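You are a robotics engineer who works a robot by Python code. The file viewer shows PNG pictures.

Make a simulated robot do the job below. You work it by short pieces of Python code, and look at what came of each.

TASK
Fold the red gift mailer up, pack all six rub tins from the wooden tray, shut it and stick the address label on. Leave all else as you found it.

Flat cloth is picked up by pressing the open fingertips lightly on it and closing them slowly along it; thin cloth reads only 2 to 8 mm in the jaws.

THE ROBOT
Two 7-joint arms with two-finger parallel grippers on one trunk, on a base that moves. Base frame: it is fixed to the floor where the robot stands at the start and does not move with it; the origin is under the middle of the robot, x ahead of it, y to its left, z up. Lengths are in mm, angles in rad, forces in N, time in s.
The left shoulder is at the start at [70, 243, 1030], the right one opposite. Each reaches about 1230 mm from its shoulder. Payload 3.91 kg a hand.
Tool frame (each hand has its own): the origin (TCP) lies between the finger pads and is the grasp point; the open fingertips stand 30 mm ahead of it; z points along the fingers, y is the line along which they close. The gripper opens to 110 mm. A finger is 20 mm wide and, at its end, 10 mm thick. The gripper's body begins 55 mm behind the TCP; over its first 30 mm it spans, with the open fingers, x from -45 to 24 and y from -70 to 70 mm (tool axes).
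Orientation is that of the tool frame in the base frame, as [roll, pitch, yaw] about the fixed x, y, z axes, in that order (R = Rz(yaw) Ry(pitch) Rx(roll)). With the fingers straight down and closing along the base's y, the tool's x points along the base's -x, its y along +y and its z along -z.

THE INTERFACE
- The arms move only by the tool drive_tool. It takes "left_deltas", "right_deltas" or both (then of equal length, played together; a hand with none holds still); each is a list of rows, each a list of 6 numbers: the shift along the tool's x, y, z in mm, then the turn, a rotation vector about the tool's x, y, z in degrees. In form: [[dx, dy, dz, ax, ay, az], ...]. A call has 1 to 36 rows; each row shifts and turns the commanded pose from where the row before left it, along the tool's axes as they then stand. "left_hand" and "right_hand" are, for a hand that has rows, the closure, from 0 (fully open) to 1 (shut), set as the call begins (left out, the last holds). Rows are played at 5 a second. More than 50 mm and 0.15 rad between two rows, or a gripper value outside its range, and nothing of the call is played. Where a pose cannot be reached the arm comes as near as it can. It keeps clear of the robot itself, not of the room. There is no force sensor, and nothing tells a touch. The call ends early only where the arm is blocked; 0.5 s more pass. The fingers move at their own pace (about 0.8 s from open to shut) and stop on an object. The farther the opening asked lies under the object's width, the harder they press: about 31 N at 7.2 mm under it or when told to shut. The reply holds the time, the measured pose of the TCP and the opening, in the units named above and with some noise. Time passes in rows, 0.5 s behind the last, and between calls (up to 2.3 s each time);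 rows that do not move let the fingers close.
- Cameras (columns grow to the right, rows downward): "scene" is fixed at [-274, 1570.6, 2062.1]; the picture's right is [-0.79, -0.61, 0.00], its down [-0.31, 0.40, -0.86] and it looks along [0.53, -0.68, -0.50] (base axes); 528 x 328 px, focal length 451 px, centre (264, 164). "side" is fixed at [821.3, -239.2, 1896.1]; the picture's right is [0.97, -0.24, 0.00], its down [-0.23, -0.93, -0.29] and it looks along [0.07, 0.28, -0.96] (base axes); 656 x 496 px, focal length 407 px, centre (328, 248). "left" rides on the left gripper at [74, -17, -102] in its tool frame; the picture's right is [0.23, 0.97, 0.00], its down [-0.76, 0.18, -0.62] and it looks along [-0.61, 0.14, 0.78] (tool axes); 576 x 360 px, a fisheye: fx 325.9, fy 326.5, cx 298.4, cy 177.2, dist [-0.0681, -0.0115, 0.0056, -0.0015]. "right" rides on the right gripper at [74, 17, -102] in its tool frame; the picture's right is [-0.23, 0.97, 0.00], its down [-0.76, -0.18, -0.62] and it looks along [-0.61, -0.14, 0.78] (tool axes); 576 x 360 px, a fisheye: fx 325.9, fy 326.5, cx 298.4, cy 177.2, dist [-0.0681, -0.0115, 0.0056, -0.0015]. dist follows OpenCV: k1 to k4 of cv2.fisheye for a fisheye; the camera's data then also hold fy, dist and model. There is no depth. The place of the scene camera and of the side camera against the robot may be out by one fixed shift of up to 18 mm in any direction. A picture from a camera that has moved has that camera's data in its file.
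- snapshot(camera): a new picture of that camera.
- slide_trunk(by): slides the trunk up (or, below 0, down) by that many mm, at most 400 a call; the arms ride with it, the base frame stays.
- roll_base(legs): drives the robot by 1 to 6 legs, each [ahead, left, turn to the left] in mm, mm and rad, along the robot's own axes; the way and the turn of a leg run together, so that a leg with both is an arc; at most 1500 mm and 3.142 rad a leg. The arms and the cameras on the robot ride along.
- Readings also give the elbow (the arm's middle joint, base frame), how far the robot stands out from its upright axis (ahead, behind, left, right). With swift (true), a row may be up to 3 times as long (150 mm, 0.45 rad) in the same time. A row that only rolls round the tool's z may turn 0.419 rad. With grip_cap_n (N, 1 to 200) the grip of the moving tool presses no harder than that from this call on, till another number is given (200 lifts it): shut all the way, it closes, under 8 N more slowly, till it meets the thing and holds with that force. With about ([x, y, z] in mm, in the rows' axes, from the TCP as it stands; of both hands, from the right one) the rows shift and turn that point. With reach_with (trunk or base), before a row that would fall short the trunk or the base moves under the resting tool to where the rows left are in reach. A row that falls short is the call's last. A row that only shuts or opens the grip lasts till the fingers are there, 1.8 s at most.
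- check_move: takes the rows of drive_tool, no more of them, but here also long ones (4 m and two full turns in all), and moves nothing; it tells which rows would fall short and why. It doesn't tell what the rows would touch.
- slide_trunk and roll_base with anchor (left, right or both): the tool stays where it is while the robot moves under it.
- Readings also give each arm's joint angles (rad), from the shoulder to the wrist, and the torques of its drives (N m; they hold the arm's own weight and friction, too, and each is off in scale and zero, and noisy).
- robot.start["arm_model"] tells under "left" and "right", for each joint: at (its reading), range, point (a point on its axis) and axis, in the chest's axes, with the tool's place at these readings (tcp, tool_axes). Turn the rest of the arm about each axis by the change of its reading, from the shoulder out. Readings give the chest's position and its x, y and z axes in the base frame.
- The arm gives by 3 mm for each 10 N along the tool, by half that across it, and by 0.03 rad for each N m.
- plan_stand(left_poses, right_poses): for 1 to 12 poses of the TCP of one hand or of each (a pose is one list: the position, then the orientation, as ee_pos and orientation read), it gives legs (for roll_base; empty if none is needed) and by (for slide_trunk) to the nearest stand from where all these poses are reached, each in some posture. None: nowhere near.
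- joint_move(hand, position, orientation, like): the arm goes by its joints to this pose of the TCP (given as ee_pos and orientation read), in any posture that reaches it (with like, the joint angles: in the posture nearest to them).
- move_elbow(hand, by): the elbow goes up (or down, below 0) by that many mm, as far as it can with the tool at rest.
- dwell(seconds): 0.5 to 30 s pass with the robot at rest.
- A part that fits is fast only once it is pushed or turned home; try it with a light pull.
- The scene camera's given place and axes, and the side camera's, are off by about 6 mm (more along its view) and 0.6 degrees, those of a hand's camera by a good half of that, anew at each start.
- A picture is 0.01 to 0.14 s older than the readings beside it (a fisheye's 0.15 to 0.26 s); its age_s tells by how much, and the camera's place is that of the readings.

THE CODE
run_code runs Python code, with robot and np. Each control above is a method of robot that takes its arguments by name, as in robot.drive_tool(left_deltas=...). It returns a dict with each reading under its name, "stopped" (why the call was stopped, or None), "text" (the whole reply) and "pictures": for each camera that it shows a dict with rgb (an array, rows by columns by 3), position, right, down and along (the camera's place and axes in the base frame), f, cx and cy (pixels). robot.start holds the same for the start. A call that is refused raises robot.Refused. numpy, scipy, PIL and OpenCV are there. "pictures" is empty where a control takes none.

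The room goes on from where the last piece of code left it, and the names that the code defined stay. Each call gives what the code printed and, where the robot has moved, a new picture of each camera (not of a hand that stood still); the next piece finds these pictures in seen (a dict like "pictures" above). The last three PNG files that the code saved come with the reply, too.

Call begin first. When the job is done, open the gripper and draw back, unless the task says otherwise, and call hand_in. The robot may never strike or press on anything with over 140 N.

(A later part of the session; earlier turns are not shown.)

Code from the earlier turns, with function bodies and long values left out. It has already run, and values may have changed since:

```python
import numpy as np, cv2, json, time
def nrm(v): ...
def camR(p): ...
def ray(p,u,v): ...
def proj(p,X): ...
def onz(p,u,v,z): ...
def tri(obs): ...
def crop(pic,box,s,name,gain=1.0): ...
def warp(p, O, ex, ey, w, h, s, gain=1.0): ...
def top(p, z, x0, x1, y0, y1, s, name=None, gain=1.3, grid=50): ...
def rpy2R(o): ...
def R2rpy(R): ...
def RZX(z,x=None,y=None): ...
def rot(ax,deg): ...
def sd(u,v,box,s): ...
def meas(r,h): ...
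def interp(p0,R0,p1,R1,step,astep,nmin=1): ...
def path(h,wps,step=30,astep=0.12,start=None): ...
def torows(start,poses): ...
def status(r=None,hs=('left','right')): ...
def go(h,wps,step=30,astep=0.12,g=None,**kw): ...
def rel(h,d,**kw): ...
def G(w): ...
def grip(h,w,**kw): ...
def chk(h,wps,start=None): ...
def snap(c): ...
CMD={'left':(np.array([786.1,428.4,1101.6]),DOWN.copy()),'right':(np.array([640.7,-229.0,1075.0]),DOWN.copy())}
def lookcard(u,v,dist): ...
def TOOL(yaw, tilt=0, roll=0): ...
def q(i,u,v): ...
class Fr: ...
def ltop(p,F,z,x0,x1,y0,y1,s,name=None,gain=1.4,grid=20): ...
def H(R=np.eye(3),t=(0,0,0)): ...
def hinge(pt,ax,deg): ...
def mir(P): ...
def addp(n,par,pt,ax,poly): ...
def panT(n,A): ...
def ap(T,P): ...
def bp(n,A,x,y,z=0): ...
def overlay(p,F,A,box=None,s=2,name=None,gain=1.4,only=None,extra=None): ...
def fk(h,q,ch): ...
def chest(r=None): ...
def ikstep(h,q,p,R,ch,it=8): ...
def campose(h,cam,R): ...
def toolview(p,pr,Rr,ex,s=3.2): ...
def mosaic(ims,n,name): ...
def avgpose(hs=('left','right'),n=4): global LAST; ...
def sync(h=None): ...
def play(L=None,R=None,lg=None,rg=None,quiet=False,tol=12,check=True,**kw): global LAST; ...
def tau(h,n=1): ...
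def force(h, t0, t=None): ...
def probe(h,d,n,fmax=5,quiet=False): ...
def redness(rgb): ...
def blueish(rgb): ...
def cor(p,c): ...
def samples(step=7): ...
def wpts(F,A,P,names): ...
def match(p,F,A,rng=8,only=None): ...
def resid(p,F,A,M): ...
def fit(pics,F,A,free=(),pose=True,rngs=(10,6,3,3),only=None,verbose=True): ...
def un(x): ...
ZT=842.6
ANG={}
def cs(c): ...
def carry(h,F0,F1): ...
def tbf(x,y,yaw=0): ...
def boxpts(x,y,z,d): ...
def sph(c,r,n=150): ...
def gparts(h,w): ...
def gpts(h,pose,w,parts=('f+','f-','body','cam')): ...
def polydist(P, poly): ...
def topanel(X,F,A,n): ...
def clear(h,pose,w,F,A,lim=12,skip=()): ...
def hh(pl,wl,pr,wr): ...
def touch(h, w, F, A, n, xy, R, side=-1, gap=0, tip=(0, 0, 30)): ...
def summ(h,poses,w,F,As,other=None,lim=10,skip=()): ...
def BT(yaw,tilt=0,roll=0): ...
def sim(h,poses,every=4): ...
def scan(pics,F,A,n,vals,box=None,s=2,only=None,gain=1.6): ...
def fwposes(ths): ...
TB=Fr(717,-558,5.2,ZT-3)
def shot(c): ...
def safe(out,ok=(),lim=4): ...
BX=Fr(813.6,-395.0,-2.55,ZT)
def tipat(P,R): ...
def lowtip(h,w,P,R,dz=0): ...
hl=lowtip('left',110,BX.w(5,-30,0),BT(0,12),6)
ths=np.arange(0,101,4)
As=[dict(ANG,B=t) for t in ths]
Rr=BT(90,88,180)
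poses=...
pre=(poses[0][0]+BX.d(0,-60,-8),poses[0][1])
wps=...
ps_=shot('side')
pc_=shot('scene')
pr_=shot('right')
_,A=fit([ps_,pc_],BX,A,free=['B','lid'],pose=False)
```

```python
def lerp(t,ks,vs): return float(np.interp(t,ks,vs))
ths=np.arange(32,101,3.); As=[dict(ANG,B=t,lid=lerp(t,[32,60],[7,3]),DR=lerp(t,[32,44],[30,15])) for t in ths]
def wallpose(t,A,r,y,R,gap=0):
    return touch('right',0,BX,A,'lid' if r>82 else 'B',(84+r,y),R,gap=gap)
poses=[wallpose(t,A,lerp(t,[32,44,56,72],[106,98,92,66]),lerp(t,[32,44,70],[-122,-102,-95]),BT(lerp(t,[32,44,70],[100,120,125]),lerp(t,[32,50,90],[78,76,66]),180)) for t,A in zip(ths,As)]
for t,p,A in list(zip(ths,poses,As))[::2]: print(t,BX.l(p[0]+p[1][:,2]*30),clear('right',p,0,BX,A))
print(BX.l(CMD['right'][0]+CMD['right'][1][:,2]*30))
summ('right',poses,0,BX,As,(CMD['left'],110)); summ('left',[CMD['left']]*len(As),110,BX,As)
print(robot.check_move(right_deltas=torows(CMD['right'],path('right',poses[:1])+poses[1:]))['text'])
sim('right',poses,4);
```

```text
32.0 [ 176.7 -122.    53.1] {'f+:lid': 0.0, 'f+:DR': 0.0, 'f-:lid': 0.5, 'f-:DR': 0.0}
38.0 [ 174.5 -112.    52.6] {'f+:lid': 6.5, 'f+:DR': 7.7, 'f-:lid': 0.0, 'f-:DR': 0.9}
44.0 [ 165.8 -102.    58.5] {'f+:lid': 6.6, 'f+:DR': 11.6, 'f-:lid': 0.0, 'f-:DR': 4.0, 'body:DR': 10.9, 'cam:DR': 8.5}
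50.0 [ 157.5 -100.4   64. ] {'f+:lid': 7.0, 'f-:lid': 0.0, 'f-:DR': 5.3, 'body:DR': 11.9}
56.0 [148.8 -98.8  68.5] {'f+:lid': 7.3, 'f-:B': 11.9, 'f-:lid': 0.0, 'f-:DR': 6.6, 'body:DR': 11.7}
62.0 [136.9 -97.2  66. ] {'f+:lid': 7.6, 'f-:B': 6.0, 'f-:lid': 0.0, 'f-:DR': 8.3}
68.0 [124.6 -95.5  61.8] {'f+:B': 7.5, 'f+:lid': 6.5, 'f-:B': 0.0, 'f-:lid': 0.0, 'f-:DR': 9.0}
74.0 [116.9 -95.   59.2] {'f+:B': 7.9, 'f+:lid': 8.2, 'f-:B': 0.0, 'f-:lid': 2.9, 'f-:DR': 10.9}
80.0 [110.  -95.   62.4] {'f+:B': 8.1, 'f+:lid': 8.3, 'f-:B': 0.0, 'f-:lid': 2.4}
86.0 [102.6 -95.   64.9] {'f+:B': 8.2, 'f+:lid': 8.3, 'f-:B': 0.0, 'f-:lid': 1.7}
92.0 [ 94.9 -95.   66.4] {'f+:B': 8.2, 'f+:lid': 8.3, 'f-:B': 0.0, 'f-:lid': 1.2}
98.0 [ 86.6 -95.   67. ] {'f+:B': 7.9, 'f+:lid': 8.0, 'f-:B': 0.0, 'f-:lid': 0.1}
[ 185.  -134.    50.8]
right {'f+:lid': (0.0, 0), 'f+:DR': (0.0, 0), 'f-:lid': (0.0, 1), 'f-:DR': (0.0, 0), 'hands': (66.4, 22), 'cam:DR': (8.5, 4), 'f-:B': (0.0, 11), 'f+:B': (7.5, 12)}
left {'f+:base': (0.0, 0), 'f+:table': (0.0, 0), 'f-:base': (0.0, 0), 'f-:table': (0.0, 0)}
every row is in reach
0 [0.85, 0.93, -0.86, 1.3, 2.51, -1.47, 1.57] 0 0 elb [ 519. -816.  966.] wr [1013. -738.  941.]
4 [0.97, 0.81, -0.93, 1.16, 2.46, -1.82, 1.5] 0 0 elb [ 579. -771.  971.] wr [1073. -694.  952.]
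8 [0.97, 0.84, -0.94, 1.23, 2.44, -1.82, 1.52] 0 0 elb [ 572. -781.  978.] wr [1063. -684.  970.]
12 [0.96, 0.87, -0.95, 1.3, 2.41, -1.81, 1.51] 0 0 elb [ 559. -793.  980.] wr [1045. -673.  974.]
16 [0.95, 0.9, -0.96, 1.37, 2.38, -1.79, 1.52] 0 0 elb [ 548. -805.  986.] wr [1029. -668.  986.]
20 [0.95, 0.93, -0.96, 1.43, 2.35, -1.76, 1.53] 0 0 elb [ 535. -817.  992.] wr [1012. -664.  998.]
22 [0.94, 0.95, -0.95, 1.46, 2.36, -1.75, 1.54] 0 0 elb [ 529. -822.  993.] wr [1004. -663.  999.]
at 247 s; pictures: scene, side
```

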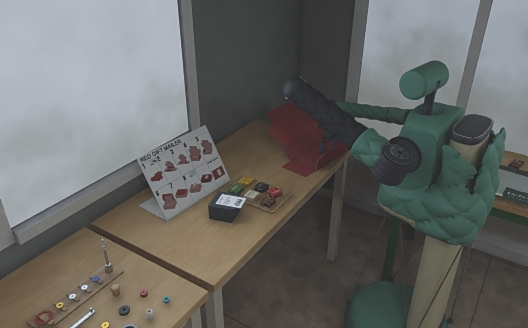

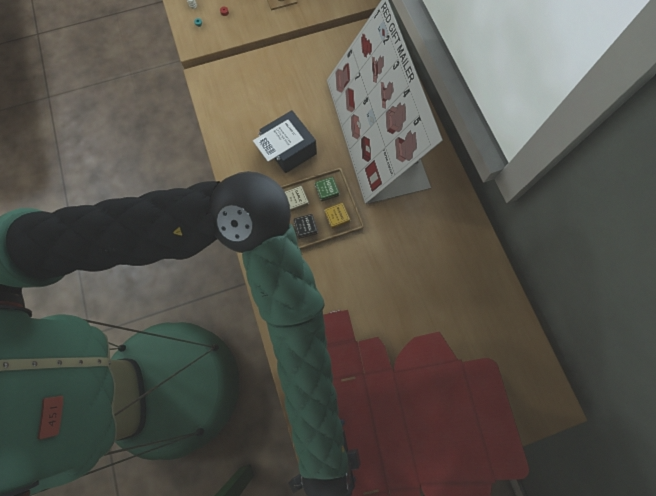

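```python
play(R=path('right',poses[:11],step=4,astep=0.04))
ps_=shot('side'); pc_=shot('scene'); pr_=shot('right')
F2,A=fit([ps_,pc_],BX,As[10],free=['B','lid'])
overlay(pr_,F2,A,s=2,name='a.png',gain=1.8)
mosaic([overlay(ps_,F2,A,(280,280,540,496),3.3),overlay(pc_,F2,A,(245,80,365,180),7.15).resize((858,712))],2,'b.png')
```

```text
right p [ 962.8 -522.3  918.8] err [2.  0.5 1.5] aerr [ 0.4 -0.1 -0. ] w 0.2 z [-0.49, 0.82, -0.29] q [0.96, 0.87, -0.93, 1.29, 2.44, -1.81, 1.52] elb [559.0, -787.0, 984.0]
fit [ 810.3 -393.5   -1.3] {'B': 59.3, 'lid': 2.9} n [88, 69] med 0.24
at 254 s; pictures: scene, right, side, a.png, b.png
```

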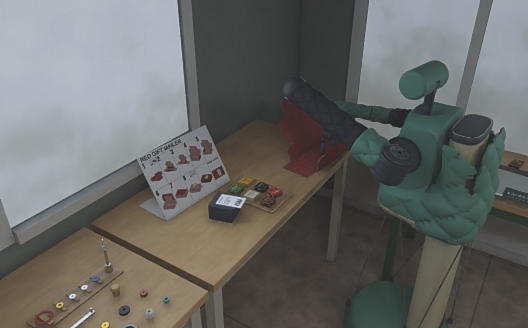

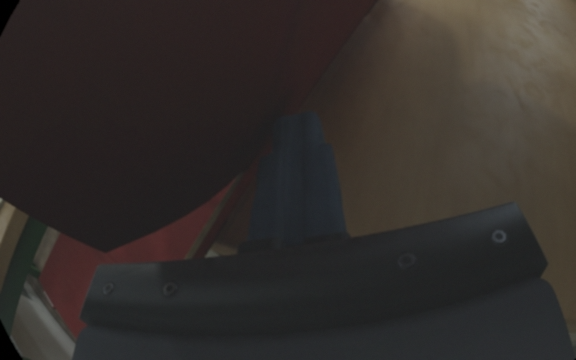

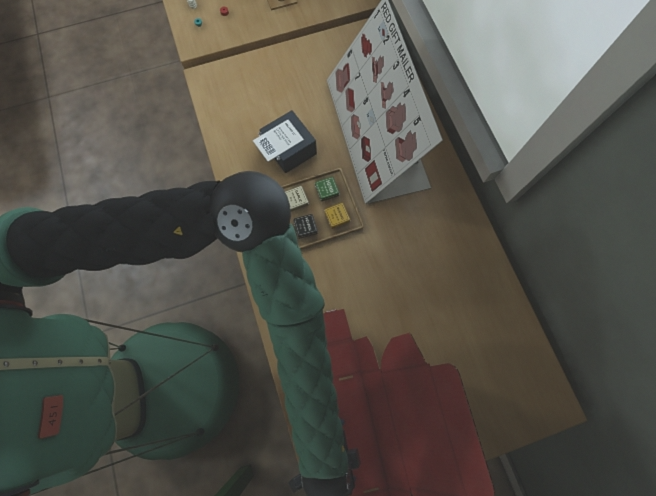

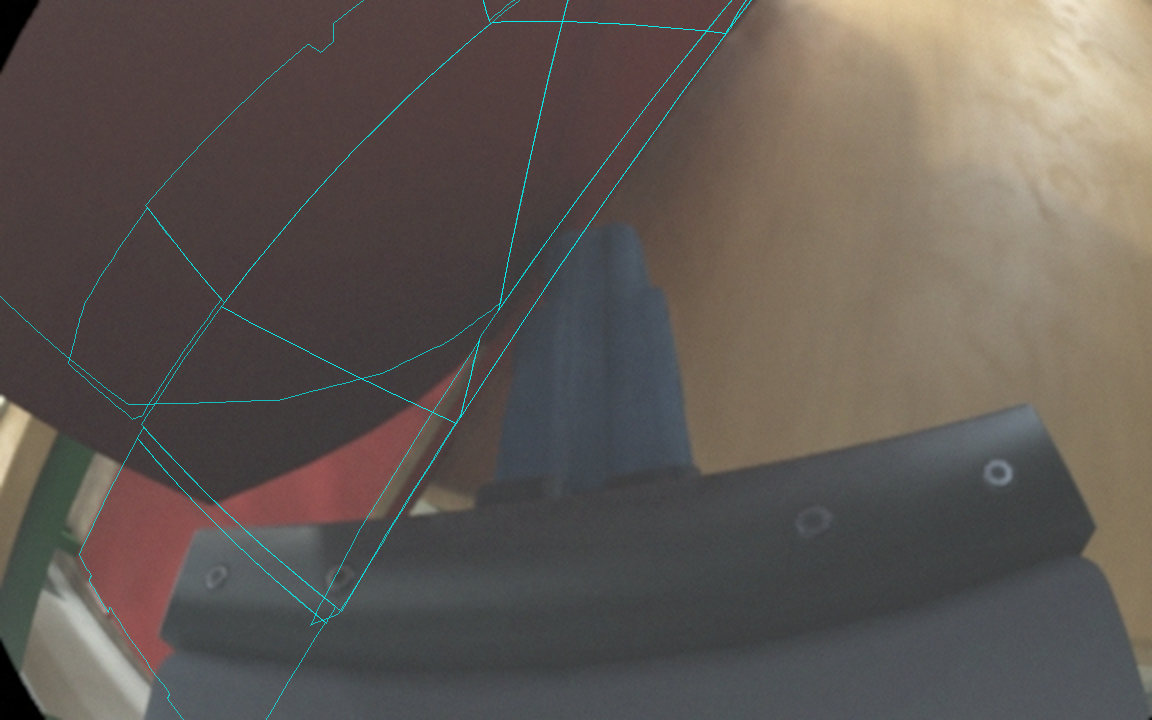

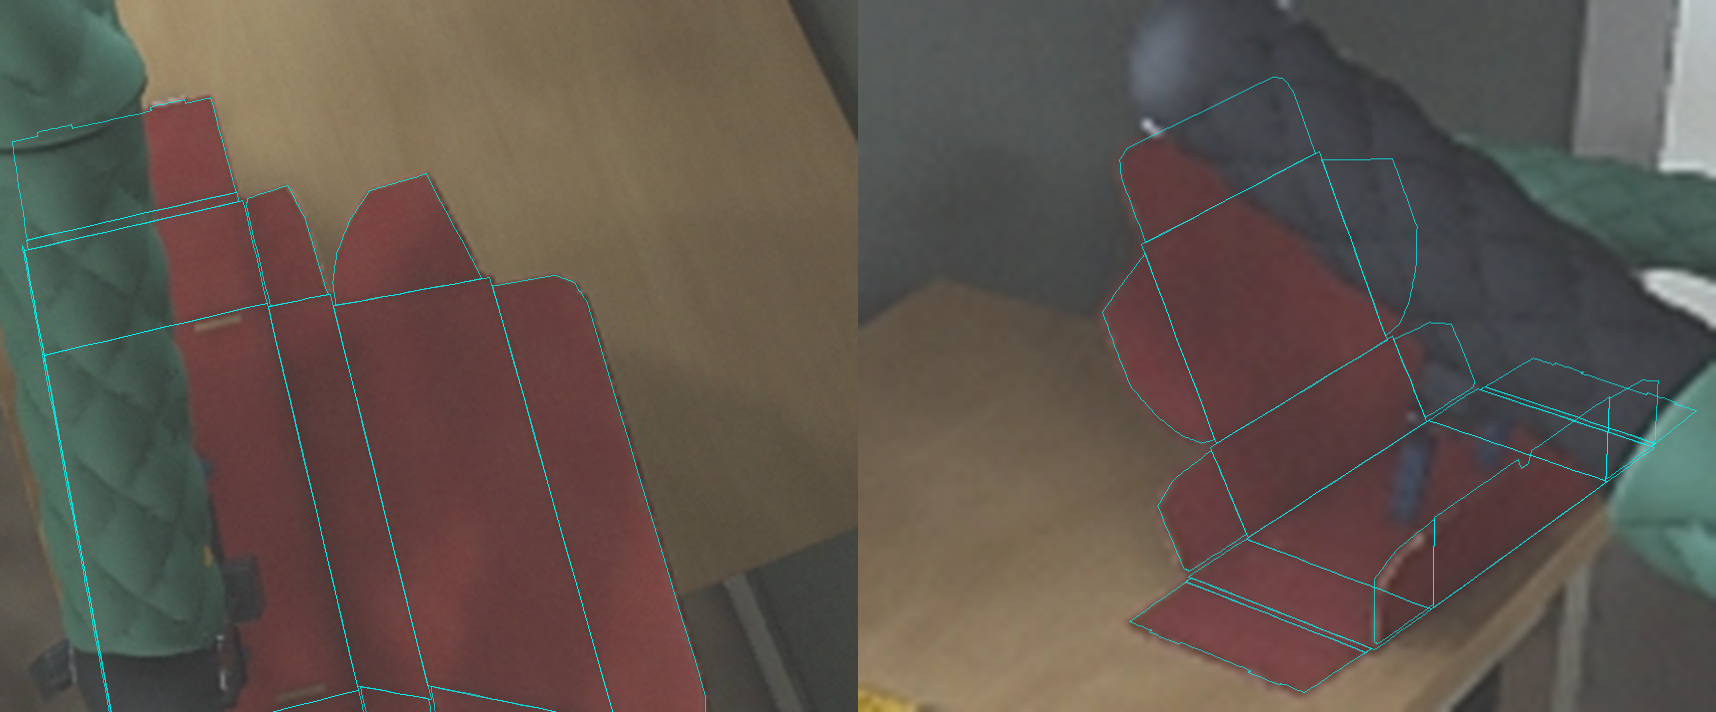

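```python
BX=F2
ths=np.arange(62,105,3.); As=[dict(ANG,B=t,lid=2,DR=6) for t in ths]
poses=[wallpose(t,A,lerp(t,[56,72],[90,62]),-95,BT(lerp(t,[44,70],[120,125]),lerp(t,[50,90],[76,66]),180)) for t,A in zip(ths,As)]
safe(summ('right',poses,0,BX,As,(CMD['left'],110)),ok=[('f','lid'),('f','B')]); safe(summ('left',[CMD['left']]*len(As),110,BX,As),ok=[('f','base'),('f','table')])
rel('left',[0,0,-1],quiet=True)
play(R=path('right',poses,step=5,astep=0.04))
pc_=shot('scene'); F2,A=fit([shot('side'),pc_],BX,As[-1],free=['B','lid'])
im1=overlay(pc_,F2,A,(245,70,365,180),6)
BX=F2
ths=np.arange(100,49,-5.); As=[dict(ANG,B=t,lid=0,DR=6) for t in ths]
back=[wallpose(t,A,62,-95,BT(125,lerp(t,[50,90],[74,66]),180)) for t,A in zip(ths,As)]
print(summ('right',back,0,BX,As))
play(R=back)
ps_=shot('side'); pc_=shot('scene')
for b in (50,60,70): F2,A=fit([ps_,pc_],BX,dict(ANG,B=b),free=['B','lid'])
mosaic([im1,overlay(pc_,F2,A,(245,70,365,180),6)],2,'b.png')
```

```text
right {'f+:B': (7.1, 1), 'f+:lid': (1.8, 0), 'f-:B': (0.0, 0), 'f-:lid': (0.0, 0), 'f-:DR': (2.5, 0), 'body:DR': (2.8, 0), 'cam:DR': (7.6, 0), 'hands': (60.4, 14)}
Traceback (most recent call last):
  File "code41", line 5, in <module>
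    safe(summ('right',poses,0,BX,As,(CMD['left'],110)),ok=[('f','lid'),('f','B')]); safe(summ('left',[CMD['left']]*len(As),110,BX,As),ok=[('f','base'),('f','table')])
    ~~~~^^^^^^^^^^^^^^^^^^^^^^^^^^^^^^^^^^^^^^^^^^^^^^^^^^^^^^^^^^^^^^^^^^^^^^^^^^
  File "code35", line 10, in safe
    if bad: raise RuntimeError('clearance '+str(bad))
            ^^^^^^^^^^^^^^^^^^^^^^^^^^^^^^^^^^^^^^^^^
RuntimeError: clearance {'f-:DR': (2.5, 0), 'body:DR': (2.8, 0)}
at 254 s; pictures: none, as the robot has not moved
```

```python
safe(summ('left',[CMD['left']]*len(As),110,BX,As),ok=[('f','base'),('f','table')])
rel('left',[0,0,-1],quiet=True)
play(R=path('right',poses,step=5,astep=0.04))
pc_=shot('scene'); F2,A=fit([shot('side'),pc_],BX,As[-1],free=['B','lid'])
im1=overlay(pc_,F2,A,(245,70,365,180),6)
BX=F2
ths=np.arange(100,49,-5.); As=[dict(ANG,B=t,lid=0,DR=6) for t in ths]
back=[wallpose(t,A,62,-95,BT(125,lerp(t,[50,90],[74,66]),180)) for t,A in zip(ths,As)]
summ('right',back,0,BX,As)
play(R=back)
ps_=shot('side'); pc_=shot('scene')
for b in (50,60,70): F2,A=fit([ps_,pc_],BX,dict(ANG,B=b),free=['B','lid'])
mosaic([im1,overlay(pc_,F2,A,(245,70,365,180),6)],2,'b.png')
```

```text
left {'f+:base': (0.0, 0), 'f+:table': (0.0, 0), 'f-:base': (0.0, 0), 'f-:table': (0.0, 0)}
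right p [ 904.8 -512.2  918.1] err [1.7 0.9 0.5] aerr [ 0.1 -0.3 -0.2] w 0.2 z [-0.5, 0.76, -0.41] q [0.92, 0.96, -0.93, 1.5, 2.35, -1.74, 1.53] elb [520.0, -819.0, 993.0]
fit [ 809.4 -393.    -1.6] {'B': 105.8, 'lid': -7.8} n [16, 68] med 0.18
right {'f+:B': (6.3, 10), 'f+:lid': (9.0, 10), 'f-:B': (0.0, 0), 'f-:lid': (3.3, 0), 'f-:DR': (6.1, 10), 'body:DR': (7.3, 10), 'cam:DR': (0.0, 9), 'f-:eBR': (7.5, 10)}
right p [ 961.4 -514.9  887.2] err [ 2.3  1.  -0.5] aerr [ 0.1 -0.   0.4] w 0.2 z [-0.53, 0.8, -0.27] q [0.94, 0.83, -0.95, 1.25, 2.41, -1.85, 1.47] elb [566.0, -775.0, 969.0]
fit [ 810.1 -393.5   -1.4] {'B': 56.0, 'lid': -0.3} n [93, 81] med 0.24
fit [ 810.1 -393.5   -1.4] {'B': 55.9, 'lid': -0.2} n [91, 81] med 0.24
fit [ 810.  -393.5   -1.5] {'B': 55.9, 'lid': -0.1} n [89, 82] med 0.24
at 261 s; pictures: scene, right, side, b.png
```

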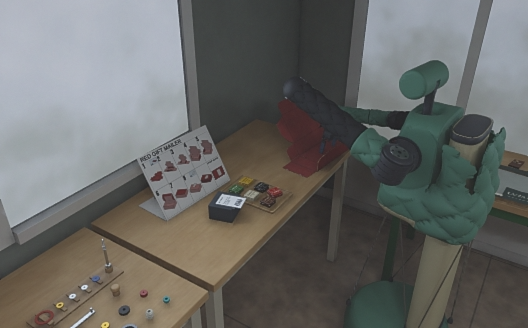

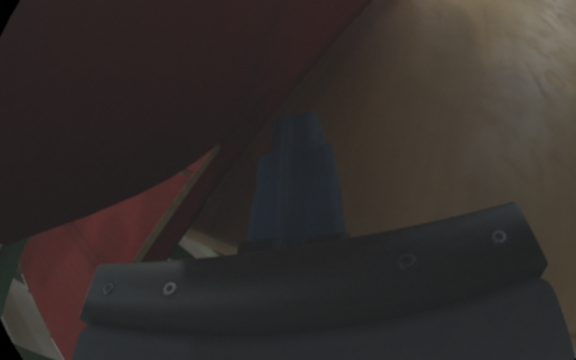

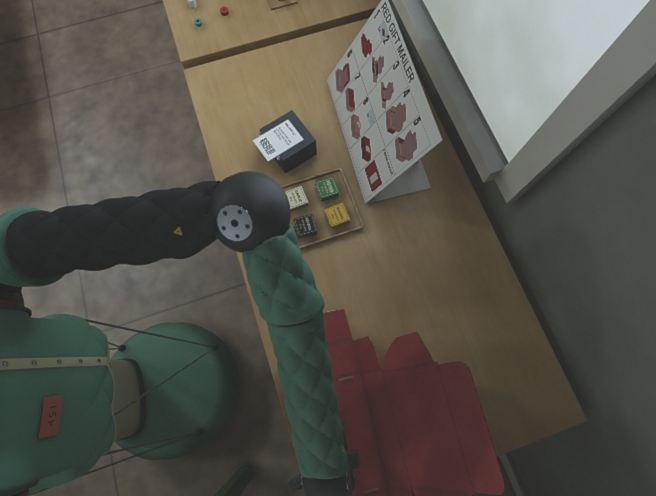

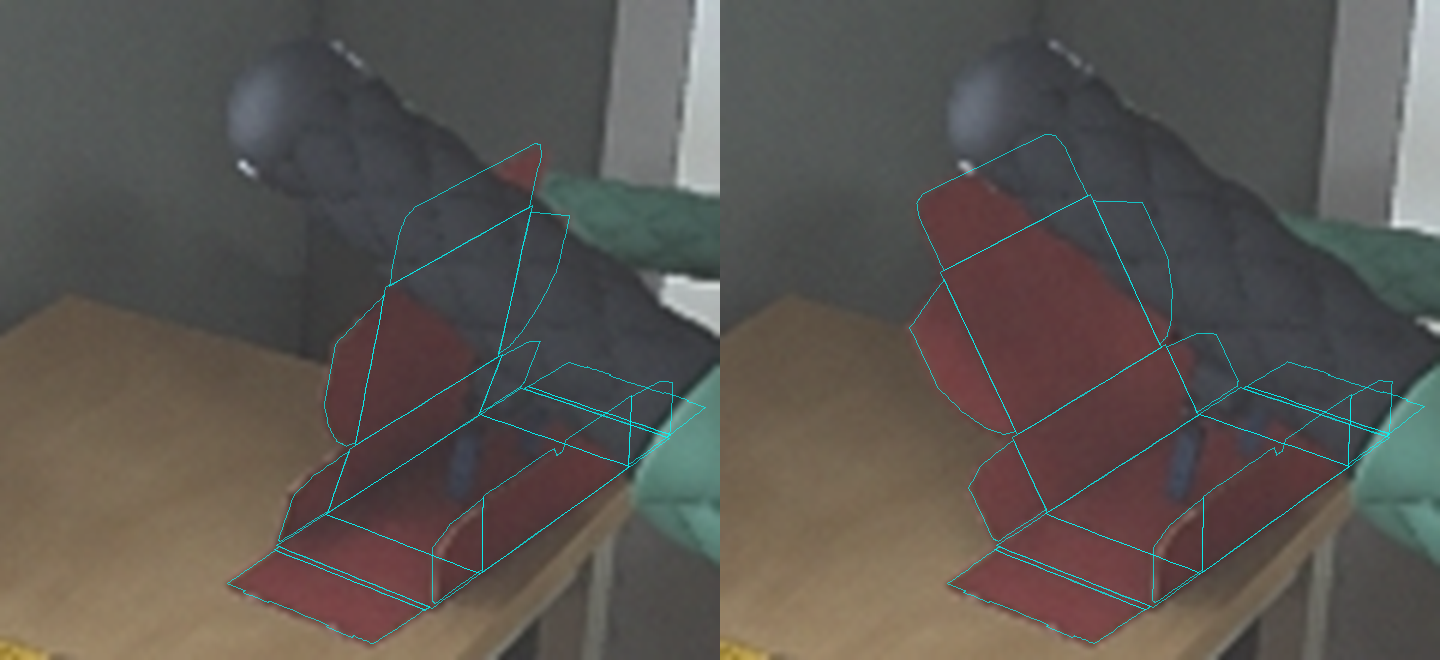

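```python
BX=F2; ANG.update(B=56,lid=0,DR=5)
go('right',[(CMD['right'][0]+BX.d(45,-40,5),None)],step=12,quiet=True)
rel('left',[0,0,70],step=15,quiet=True)
hl=lowtip('left',110,BX.w(2,235,0),BT(-90,15),5)
wps=[(BX.w(-15,100,150),BT(-45,15)),(hl[0]+[0,0,100],hl[1]),hl]
safe(summ('left',path('left',wps),110,BX,ANG),ok=[('f','IL'),('f','table')])
go('left',wps[:2],quiet=True)
BX,A=fit([shot('side'),shot('scene')],BX,ANG,free=['B','lid','DR']); ANG.update(A)
go('left',[hl],step=15,quiet=True)
probe('left',[0,0,-1.5],12,fmax=19)
for y,yaw,roll in [(-40,130,180),(-40,130,135),(-40,130,90),(-40,130,225),(-20,135,135),(-20,135,110)]:
    ths=np.arange(53,136,6.); As=[dict(ANG,B=t,lid=0) for t in ths]
    poses=[wallpose(t,A,60,y,BT(yaw,lerp(t,[55,90,135],[76,64,45]),roll)) for t,A in zip(ths,As)]
    print(y,yaw,roll); summ('right',poses,0,BX,As,(CMD['left'],110))
summ('left',[CMD['left']]*len(As),110,BX,As)
```

```text
left {'f+:IL': (5.0, 17), 'f+:table': (8.0, 17), 'f-:IL': (5.0, 17), 'f-:table': (8.0, 17)}
fit [ 810.8 -393.9   -1.3] {'B': 56.5, 'lid': -0.7, 'DR': 5.0} n [84, 41] med 0.23
[ 818.1 -150.8  877.7] [-0.4  1.5  0. ] F [-0.9 -0.1  0. ]
[ 818.1 -150.8  876.2] [-0.1  0.1 -1. ] F [-1.  -0.2  0. ]
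[ 818.1 -150.8  874.7] [-0.1  0.7  0.3] F [-0.9  0.6  2.3]
[ 818.1 -150.8  873.2] [-0.1  0.6  1.8] F [-1.6 -0.3  3.4]
[ 818.1 -150.8  871.7] [-0.1  0.6  3.2] F [-2.9  0.7  5.9]
[ 818.1 -150.8  870.2] [-0.1  0.6  4.6] F [-3.4  0.5  8.3]
[ 818.1 -150.8  868.7] [-0.1  0.6  6.1] F [-3.8  0.1 11.5]
[ 818.1 -150.8  867.2] [-0.1  0.7  7.5] F [-1.8 -2.  14. ]
[ 818.1 -150.8  865.7] [-0.1  0.7  8.9] F [-3.3 -1.3 20.1]
-40 130 180
right {'f+:B': (5.8, 13), 'f-:B': (0.0, 0), 'f-:lid': (3.9, 12), 'body:lid': (4.7, 0), 'body:DR': (0.0, 0), 'cam:lid': (0.0, 0), 'cam:DR': (0.0, 0), 'hands': (247.6, 13)}
-40 130 135
right {'f+:B': (0.0, 0), 'f+:lid': (3.7, 0), 'f-:B': (0.0, 1), 'f-:lid': (8.3, 1), 'body:table': (8.8, 0), 'cam:DR': (0.0, 0), 'hands': (249.1, 13)}
-40 130 90
right {'f+:B': (0.0, 0), 'f+:lid': (3.9, 12), 'f-:B': (0.0, 11), 'body:lid': (0.0, 0), 'body:DR': (0.0, 0), 'body:table': (7.4, 0), 'cam:DR': (1.1, 2), 'hands': (247.3, 13)}
-40 130 225
right {'f-:B': (0.0, 0), 'f-:lid': (3.7, 0), 'body:lid': (0.0, 0), 'body:DR': (0.0, 0), 'body:table': (8.8, 0), 'hands': (249.2, 13), 'f+:B': (3.1, 13)}
-20 135 135
right {'f+:B': (0.0, 0), 'f+:lid': (3.8, 1), 'f-:B': (0.0, 2), 'f-:lid': (8.4, 13), 'body:table': (8.7, 0), 'cam:lid': (0.0, 1), 'cam:DR': (0.0, 0), 'hands': (229.6, 13)}
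-20 135 110
right {'f+:B': (0.0, 0), 'f+:lid': (3.8, 7), 'f-:B': (0.0, 7), 'body:lid': (1.1, 0), 'body:table': (3.1, 0), 'cam:DR': (0.0, 0), 'hands': (227.6, 13), 'f-:lid': (9.6, 13)}
left {'f+:IL': (0.0, 0), 'f+:table': (0.0, 0), 'f-:IL': (0.0, 0), 'f-:table': (0.0, 0)}
at 274 s; pictures: scene, right, left, side
```

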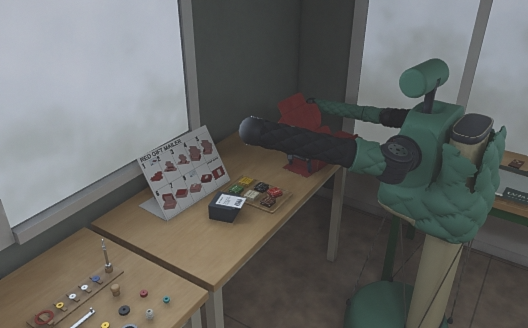

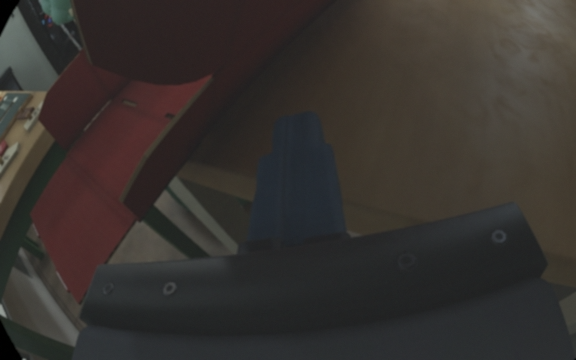

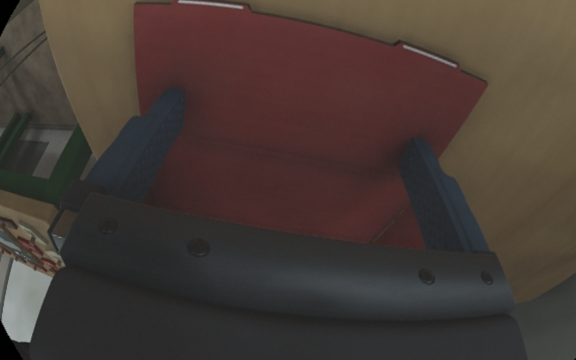

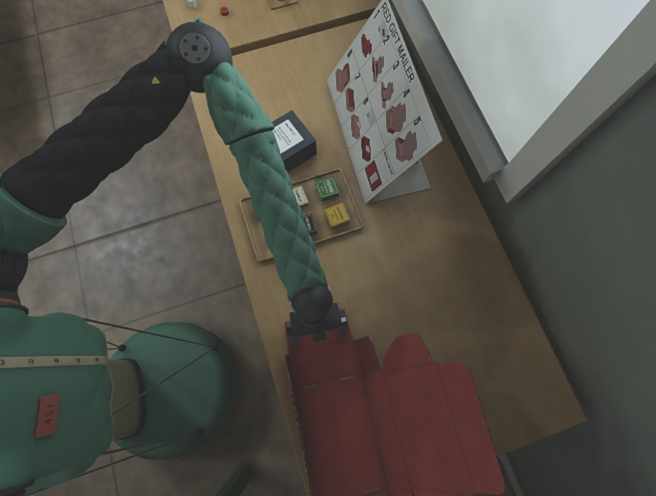

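```python
def bwposes(ths):
    As=[dict(ANG,B=t,lid=0) for t in ths]
    return [wallpose(t,A,60,lerp(t,[56,95],[-92,-65]),BT(127,lerp(t,[55,90,135],[78,64,45]),lerp(t,[56,100],[200,190]))) for t,A in zip(ths,As)],As
poses,As=bwposes(np.arange(54,133,4.))
o=summ('right',poses,0,BX,As,(CMD['left'],110))
safe(o,ok=[('f','lid'),('f','B'),('','DR')])
pre=(poses[0][0]+BX.d(15,-5,-3),poses[0][1])
go('right',[pre],step=12,quiet=True)
play(R=path('right',poses,step=6,astep=0.05))
ps_=shot('side'); pc_=shot('scene'); F2,A=fit([ps_,pc_],BX,As[-1],free=['B','lid'])
im1=overlay(ps_,F2,A,(240,290,500,496),3)
play(R=path('right',poses[-2:2:-1],step=6,astep=0.05))
ps_=shot('side'); pc_=shot('scene')
for b in (75,82,90): F2,A=fit([ps_,pc_],BX,dict(ANG,B=b),free=['B','lid'])
mosaic([im1,overlay(ps_,F2,A,(240,290,500,496),3)],2,'b.png')
```

```text
right {'f+:B': (5.8, 19), 'f-:B': (0.0, 0), 'f-:lid': (4.1, 12), 'f-:DR': (7.8, 0), 'body:DR': (0.0, 2), 'hands': (273.3, 19)}
right p [ 878.4 -478.9  916.3] err [ 2.1 -0.9  0. ] aerr [-0.  -0.1 -0.2] w 0.2 z [-0.42, 0.6, -0.68] q [0.99, 1.01, -1.02, 1.69, 2.09, -1.64, 1.77] elb [513.0, -830.0, 1029.0]
fit [ 845.6 -388.8    9.9] {'B': 125.9, 'lid': 9.8} n [35, 28] med 0.32
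right p [ 948.  -505.2  899.3] err [ 0.6 -0.1 -0.7] aerr [ 0.1 -0.   0.1] w 0.2 z [-0.56, 0.78, -0.28] q [0.96, 0.85, -0.98, 1.29, 2.43, -1.85, 1.77] elb [565.0, -782.0, 984.0]
fit [ 798.4 -391.5   -4.1] {'B': 72.2, 'lid': 0.4} n [55, 30] med 0.25
fit [ 798.4 -391.5   -4.1] {'B': 72.2, 'lid': 0.3} n [56, 28] med 0.2
fit [ 798.8 -391.    -4.1] {'B': 81.8, 'lid': 22.8} n [1, 30] med 0.22
at 286 s; pictures: scene, right, side, b.png
```

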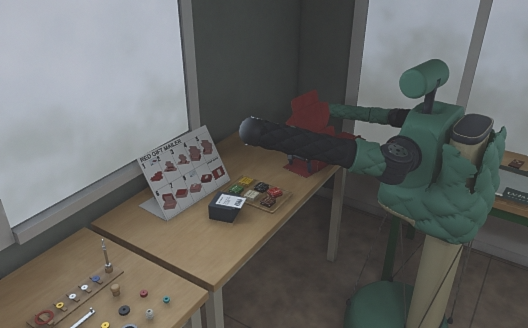

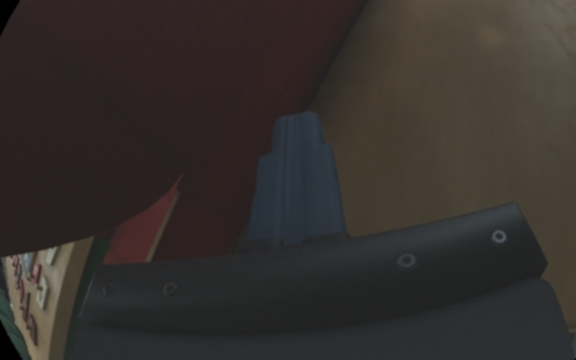

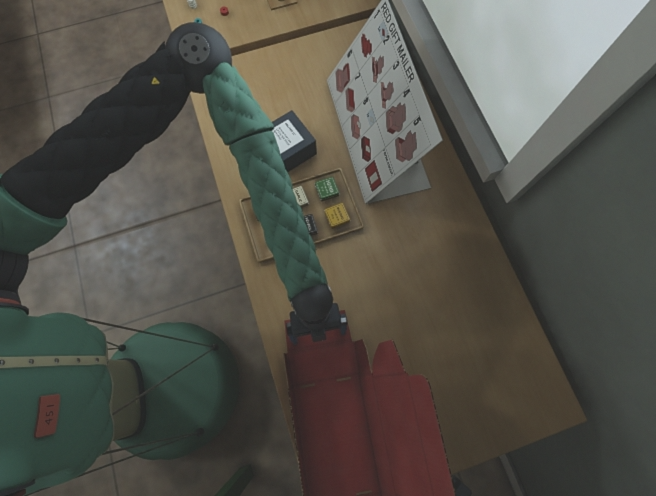

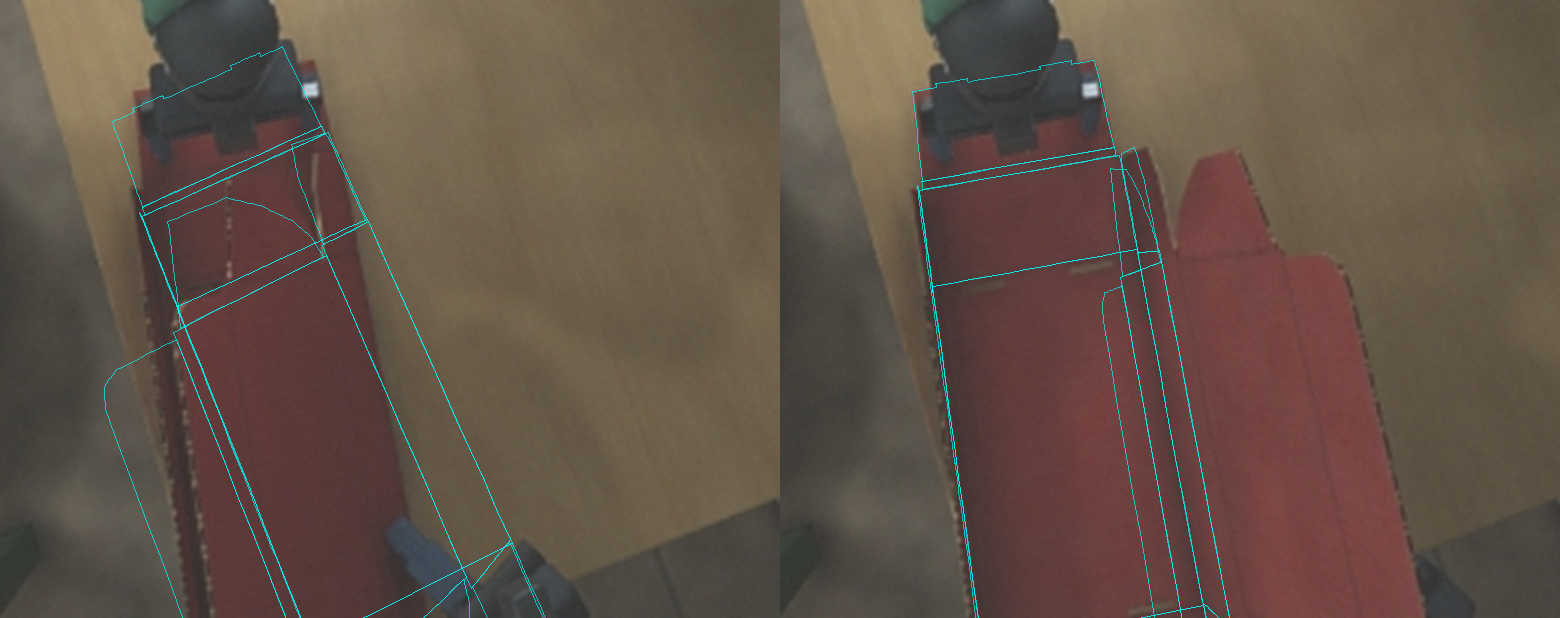

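```python
def best(pics,F,A,free,starts,pose=True,rngs=(8,5,3,3),only=None):
    res=[]
    for st in starts:
        F2,B=fit(pics,F,dict(A,**st),free=free,pose=pose,verbose=False,rngs=rngs,only=only)
        sc=sum((abs(resid(p,F2,B,match(p,F2,B,3,only)))<1.2).sum() for p in pics)
        res.append((sc,F2,B))
    res.sort(key=lambda x:-x[0]); sc,F2,B=res[0]
    print('best',sc,np.round([F2.o[0],F2.o[1],F2.yaw],1),{n:round(float(B[n]),1) for n in free},[r[0] for r in res])
    return F2,B
BX=Fr(798.4,-391.5,-4.1,ZT); ANG['B']=72
poses,As=bwposes(np.arange(70,139,4.))
safe(summ('right',poses,0,BX,As,(CMD['left'],110)),ok=[('f','lid'),('f','B'),('','DR')])
safe(summ('left',[CMD['left']]*len(As),110,BX,As),ok=[('f','IL'),('f','table')])
play(R=path('right',poses,step=8,astep=0.05))
ps_=shot('side'); pc_=shot('scene'); F2,A=best([ps_,pc_],BX,ANG,['B','lid'],[{'B':b} for b in range(112,141,4)])
mosaic([overlay(ps_,F2,A,(240,290,500,496),3),overlay(pc_,F2,A,(260,90,390,193),6)],2,'b.png')
```

```text
right {'f+:B': (4.8, 17), 'f-:B': (0.0, 0), 'f-:lid': (4.1, 8), 'body:DR': (0.0, 0), 'hands': (272.6, 16)}
left {'f+:IL': (0.0, 0), 'f+:table': (0.0, 0), 'f-:tL': (8.0, 0), 'f-:IL': (0.0, 0), 'f-:table': (0.0, 0)}
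right p [ 852.2 -477.2  913.4] err [0.2 0.3 1.2] aerr [ 0.1 -0.2  0.1] w 0.2 z [-0.38, 0.59, -0.71] q [0.96, 1.06, -1.01, 1.77, 2.07, -1.58, 1.82] elb [492.0, -846.0, 1033.0]
best 96 [ 793.4 -391.6   -5.4] {'B': 94.1, 'lid': -0.0} [np.int64(96), np.int64(85), np.int64(71), np.int64(71), np.int64(70), np.int64(69), np.int64(62), np.int64(60)]
at 290 s; pictures: scene, right, side, b.png
```

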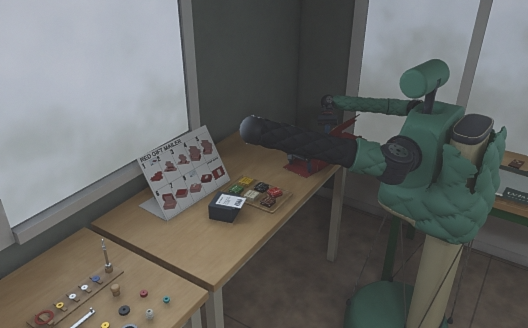

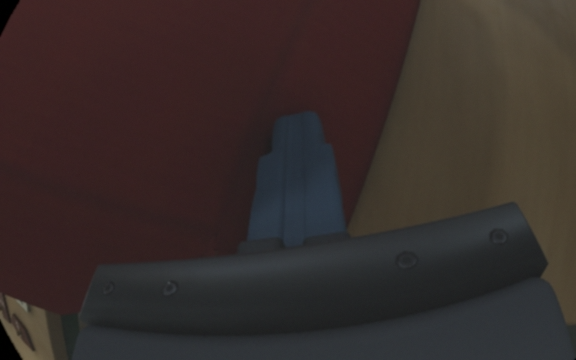

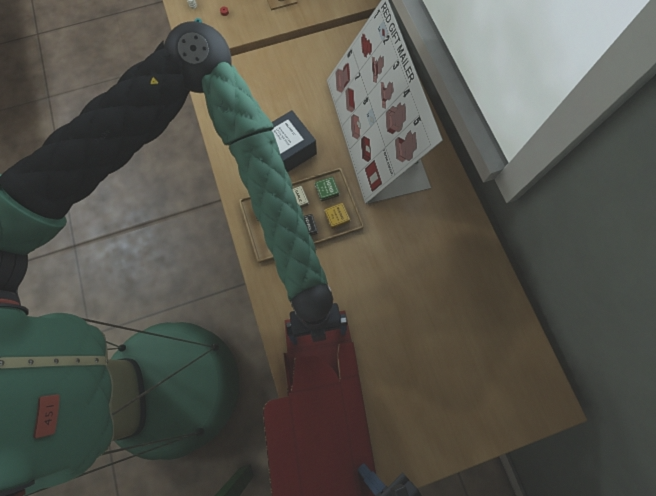

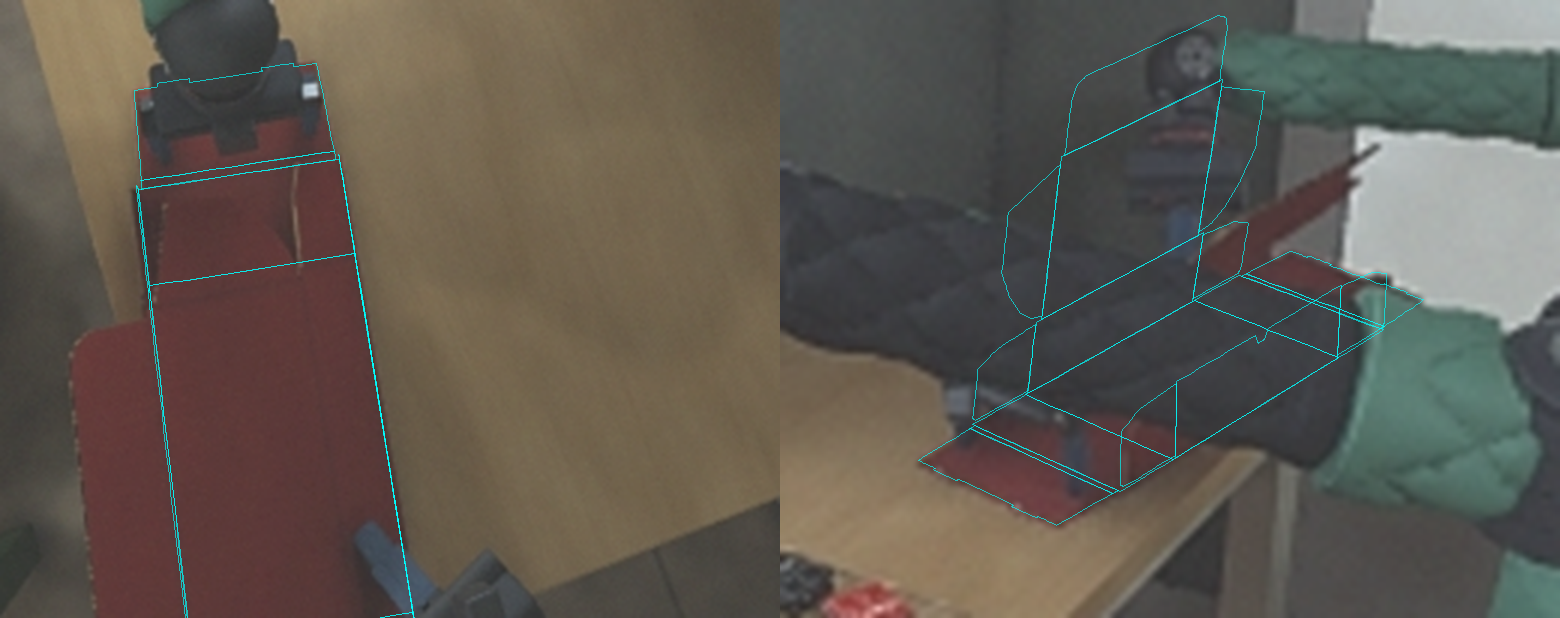

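```python
BX=F2
im1=scan(ps_,BX,ANG,'B',[125,130,135],(240,290,500,496),3,only=['B','eBL','T'])
poses,As=bwposes(np.arange(70,135,4.))
play(R=path('right',poses[::-1],step=8,astep=0.05))
ps_=shot('side'); pc_=shot('scene'); F2,A=best([ps_,pc_],BX,ANG,['B','lid'],[{'B':b} for b in range(76,98,3)])
mosaic([im1,overlay(ps_,F2,A,(240,290,500,496),3)],2,'b.png')
```

```text
right p [ 918.5 -507.5  903.9] err [0.6 1.5 0.5] aerr [ 0.1 -0.2 -0.1] w 0.2 z [-0.5, 0.81, -0.31] q [0.91, 0.93, -0.96, 1.42, 2.44, -1.73, 1.79] elb [529.0, -811.0, 990.0]
best 157 [ 796.3 -408.    -4.1] {'B': 72.2, 'lid': 23.3} [np.int64(157), np.int64(146), np.int64(141), np.int64(71), np.int64(70), np.int64(70), np.int64(34), np.int64(33)]
at 294 s; pictures: scene, right, side, b.png
```

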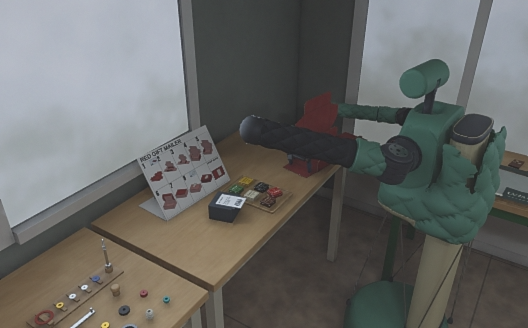

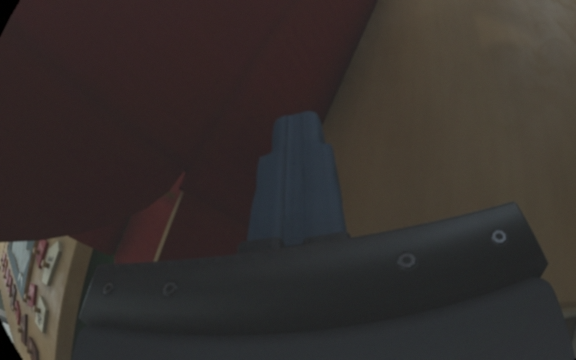

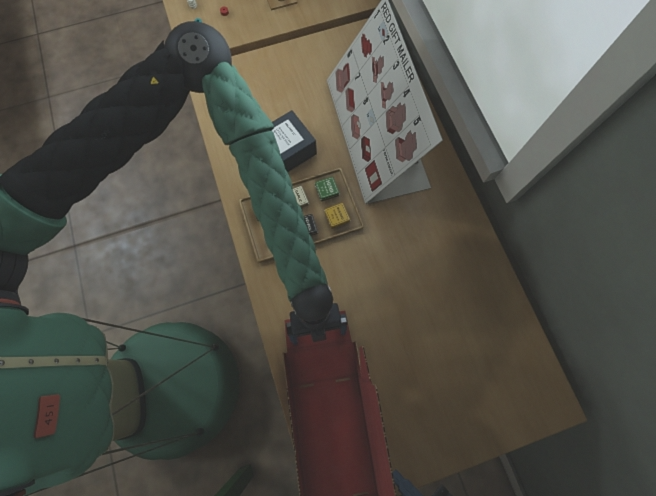

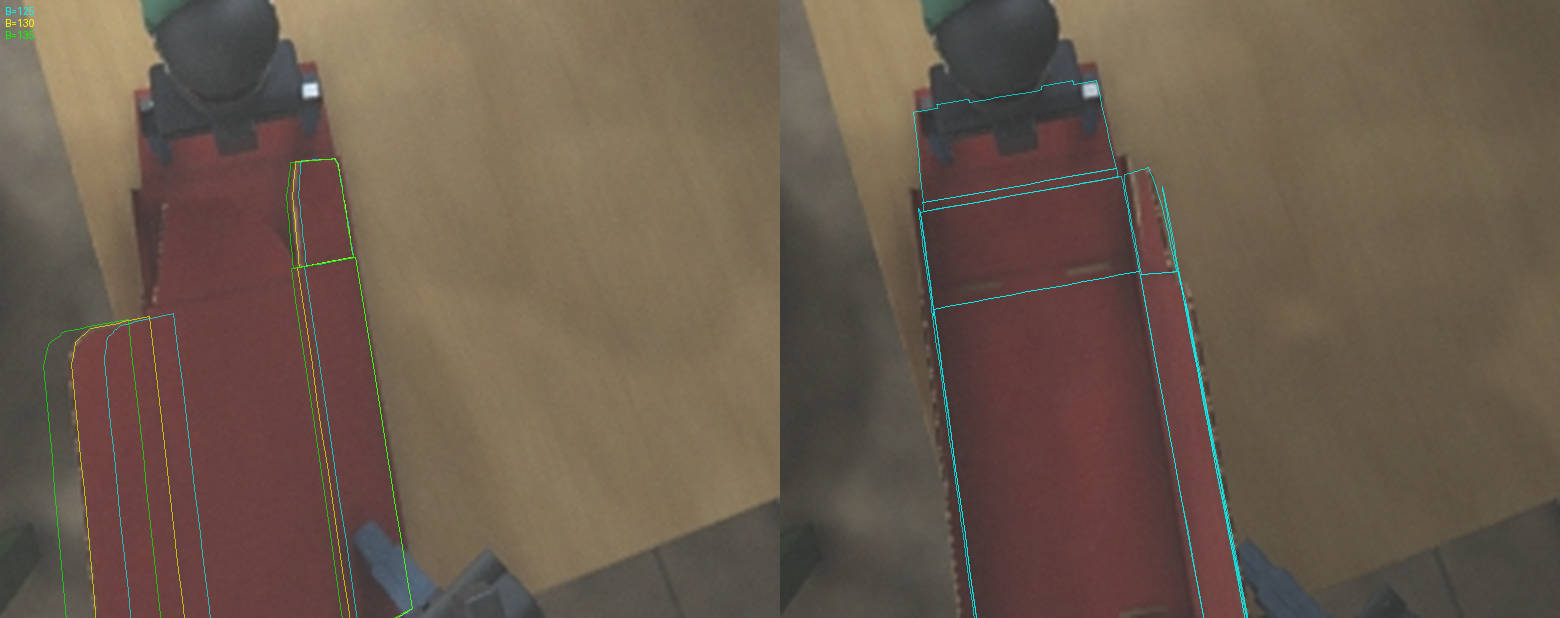

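```python
ANG['B']=87
go('right',[(CMD['right'][0]+BX.d(50,-110,20),None)],step=15,quiet=True)
rel('left',[0,0,50],step=10,quiet=True)
go('left',[(BX.w(0,290,170),BT(-90,20))])
go('right',[(BX.w(60,-300,130),BT(100,55,180))])
ps_=shot('side'); pc_=shot('scene'); pl_=shot('left'); pr_=shot('right')
F2,A=best([ps_,pl_,pr_],BX,ANG,['B','F'],[{'B':b} for b in (82,86,90)],rngs=(6,4,3))
mosaic([overlay(pl_,F2,A,s=1.5),overlay(pr_,F2,A,s=1.5)],2,'a.png')
overlay(ps_,F2,A,(240,290,500,496),4,'b.png');
```

```text
left p [ 820.  -101.9 1013.4] err [-0.8  1.   0.8] aerr [ 0.4 -0.1 -0.1] w 110.0 z [-0.03, -0.33, -0.94] q [1.93, 0.72, -1.97, 2.09, 1.87, -0.98, -0.43] elb [644.0, 420.0, 1325.0]
right p [ 826.6 -692.9  972.8] err [1.9 3.  0.2] aerr [-0.   0.1  0.3] w 0.2 z [-0.07, 0.82, -0.57] q [0.78, 1.41, -0.86, 1.68, 2.41, -1.42, 1.6] elb [337.0, -922.0, 1122.0]
best 140 [ 794.2 -392.1   -5. ] {'B': 90.0, 'F': 90.5} [np.int64(140), np.int64(139), np.int64(69)]
at 302 s; pictures: scene, right, left, side, a.png, b.png
```

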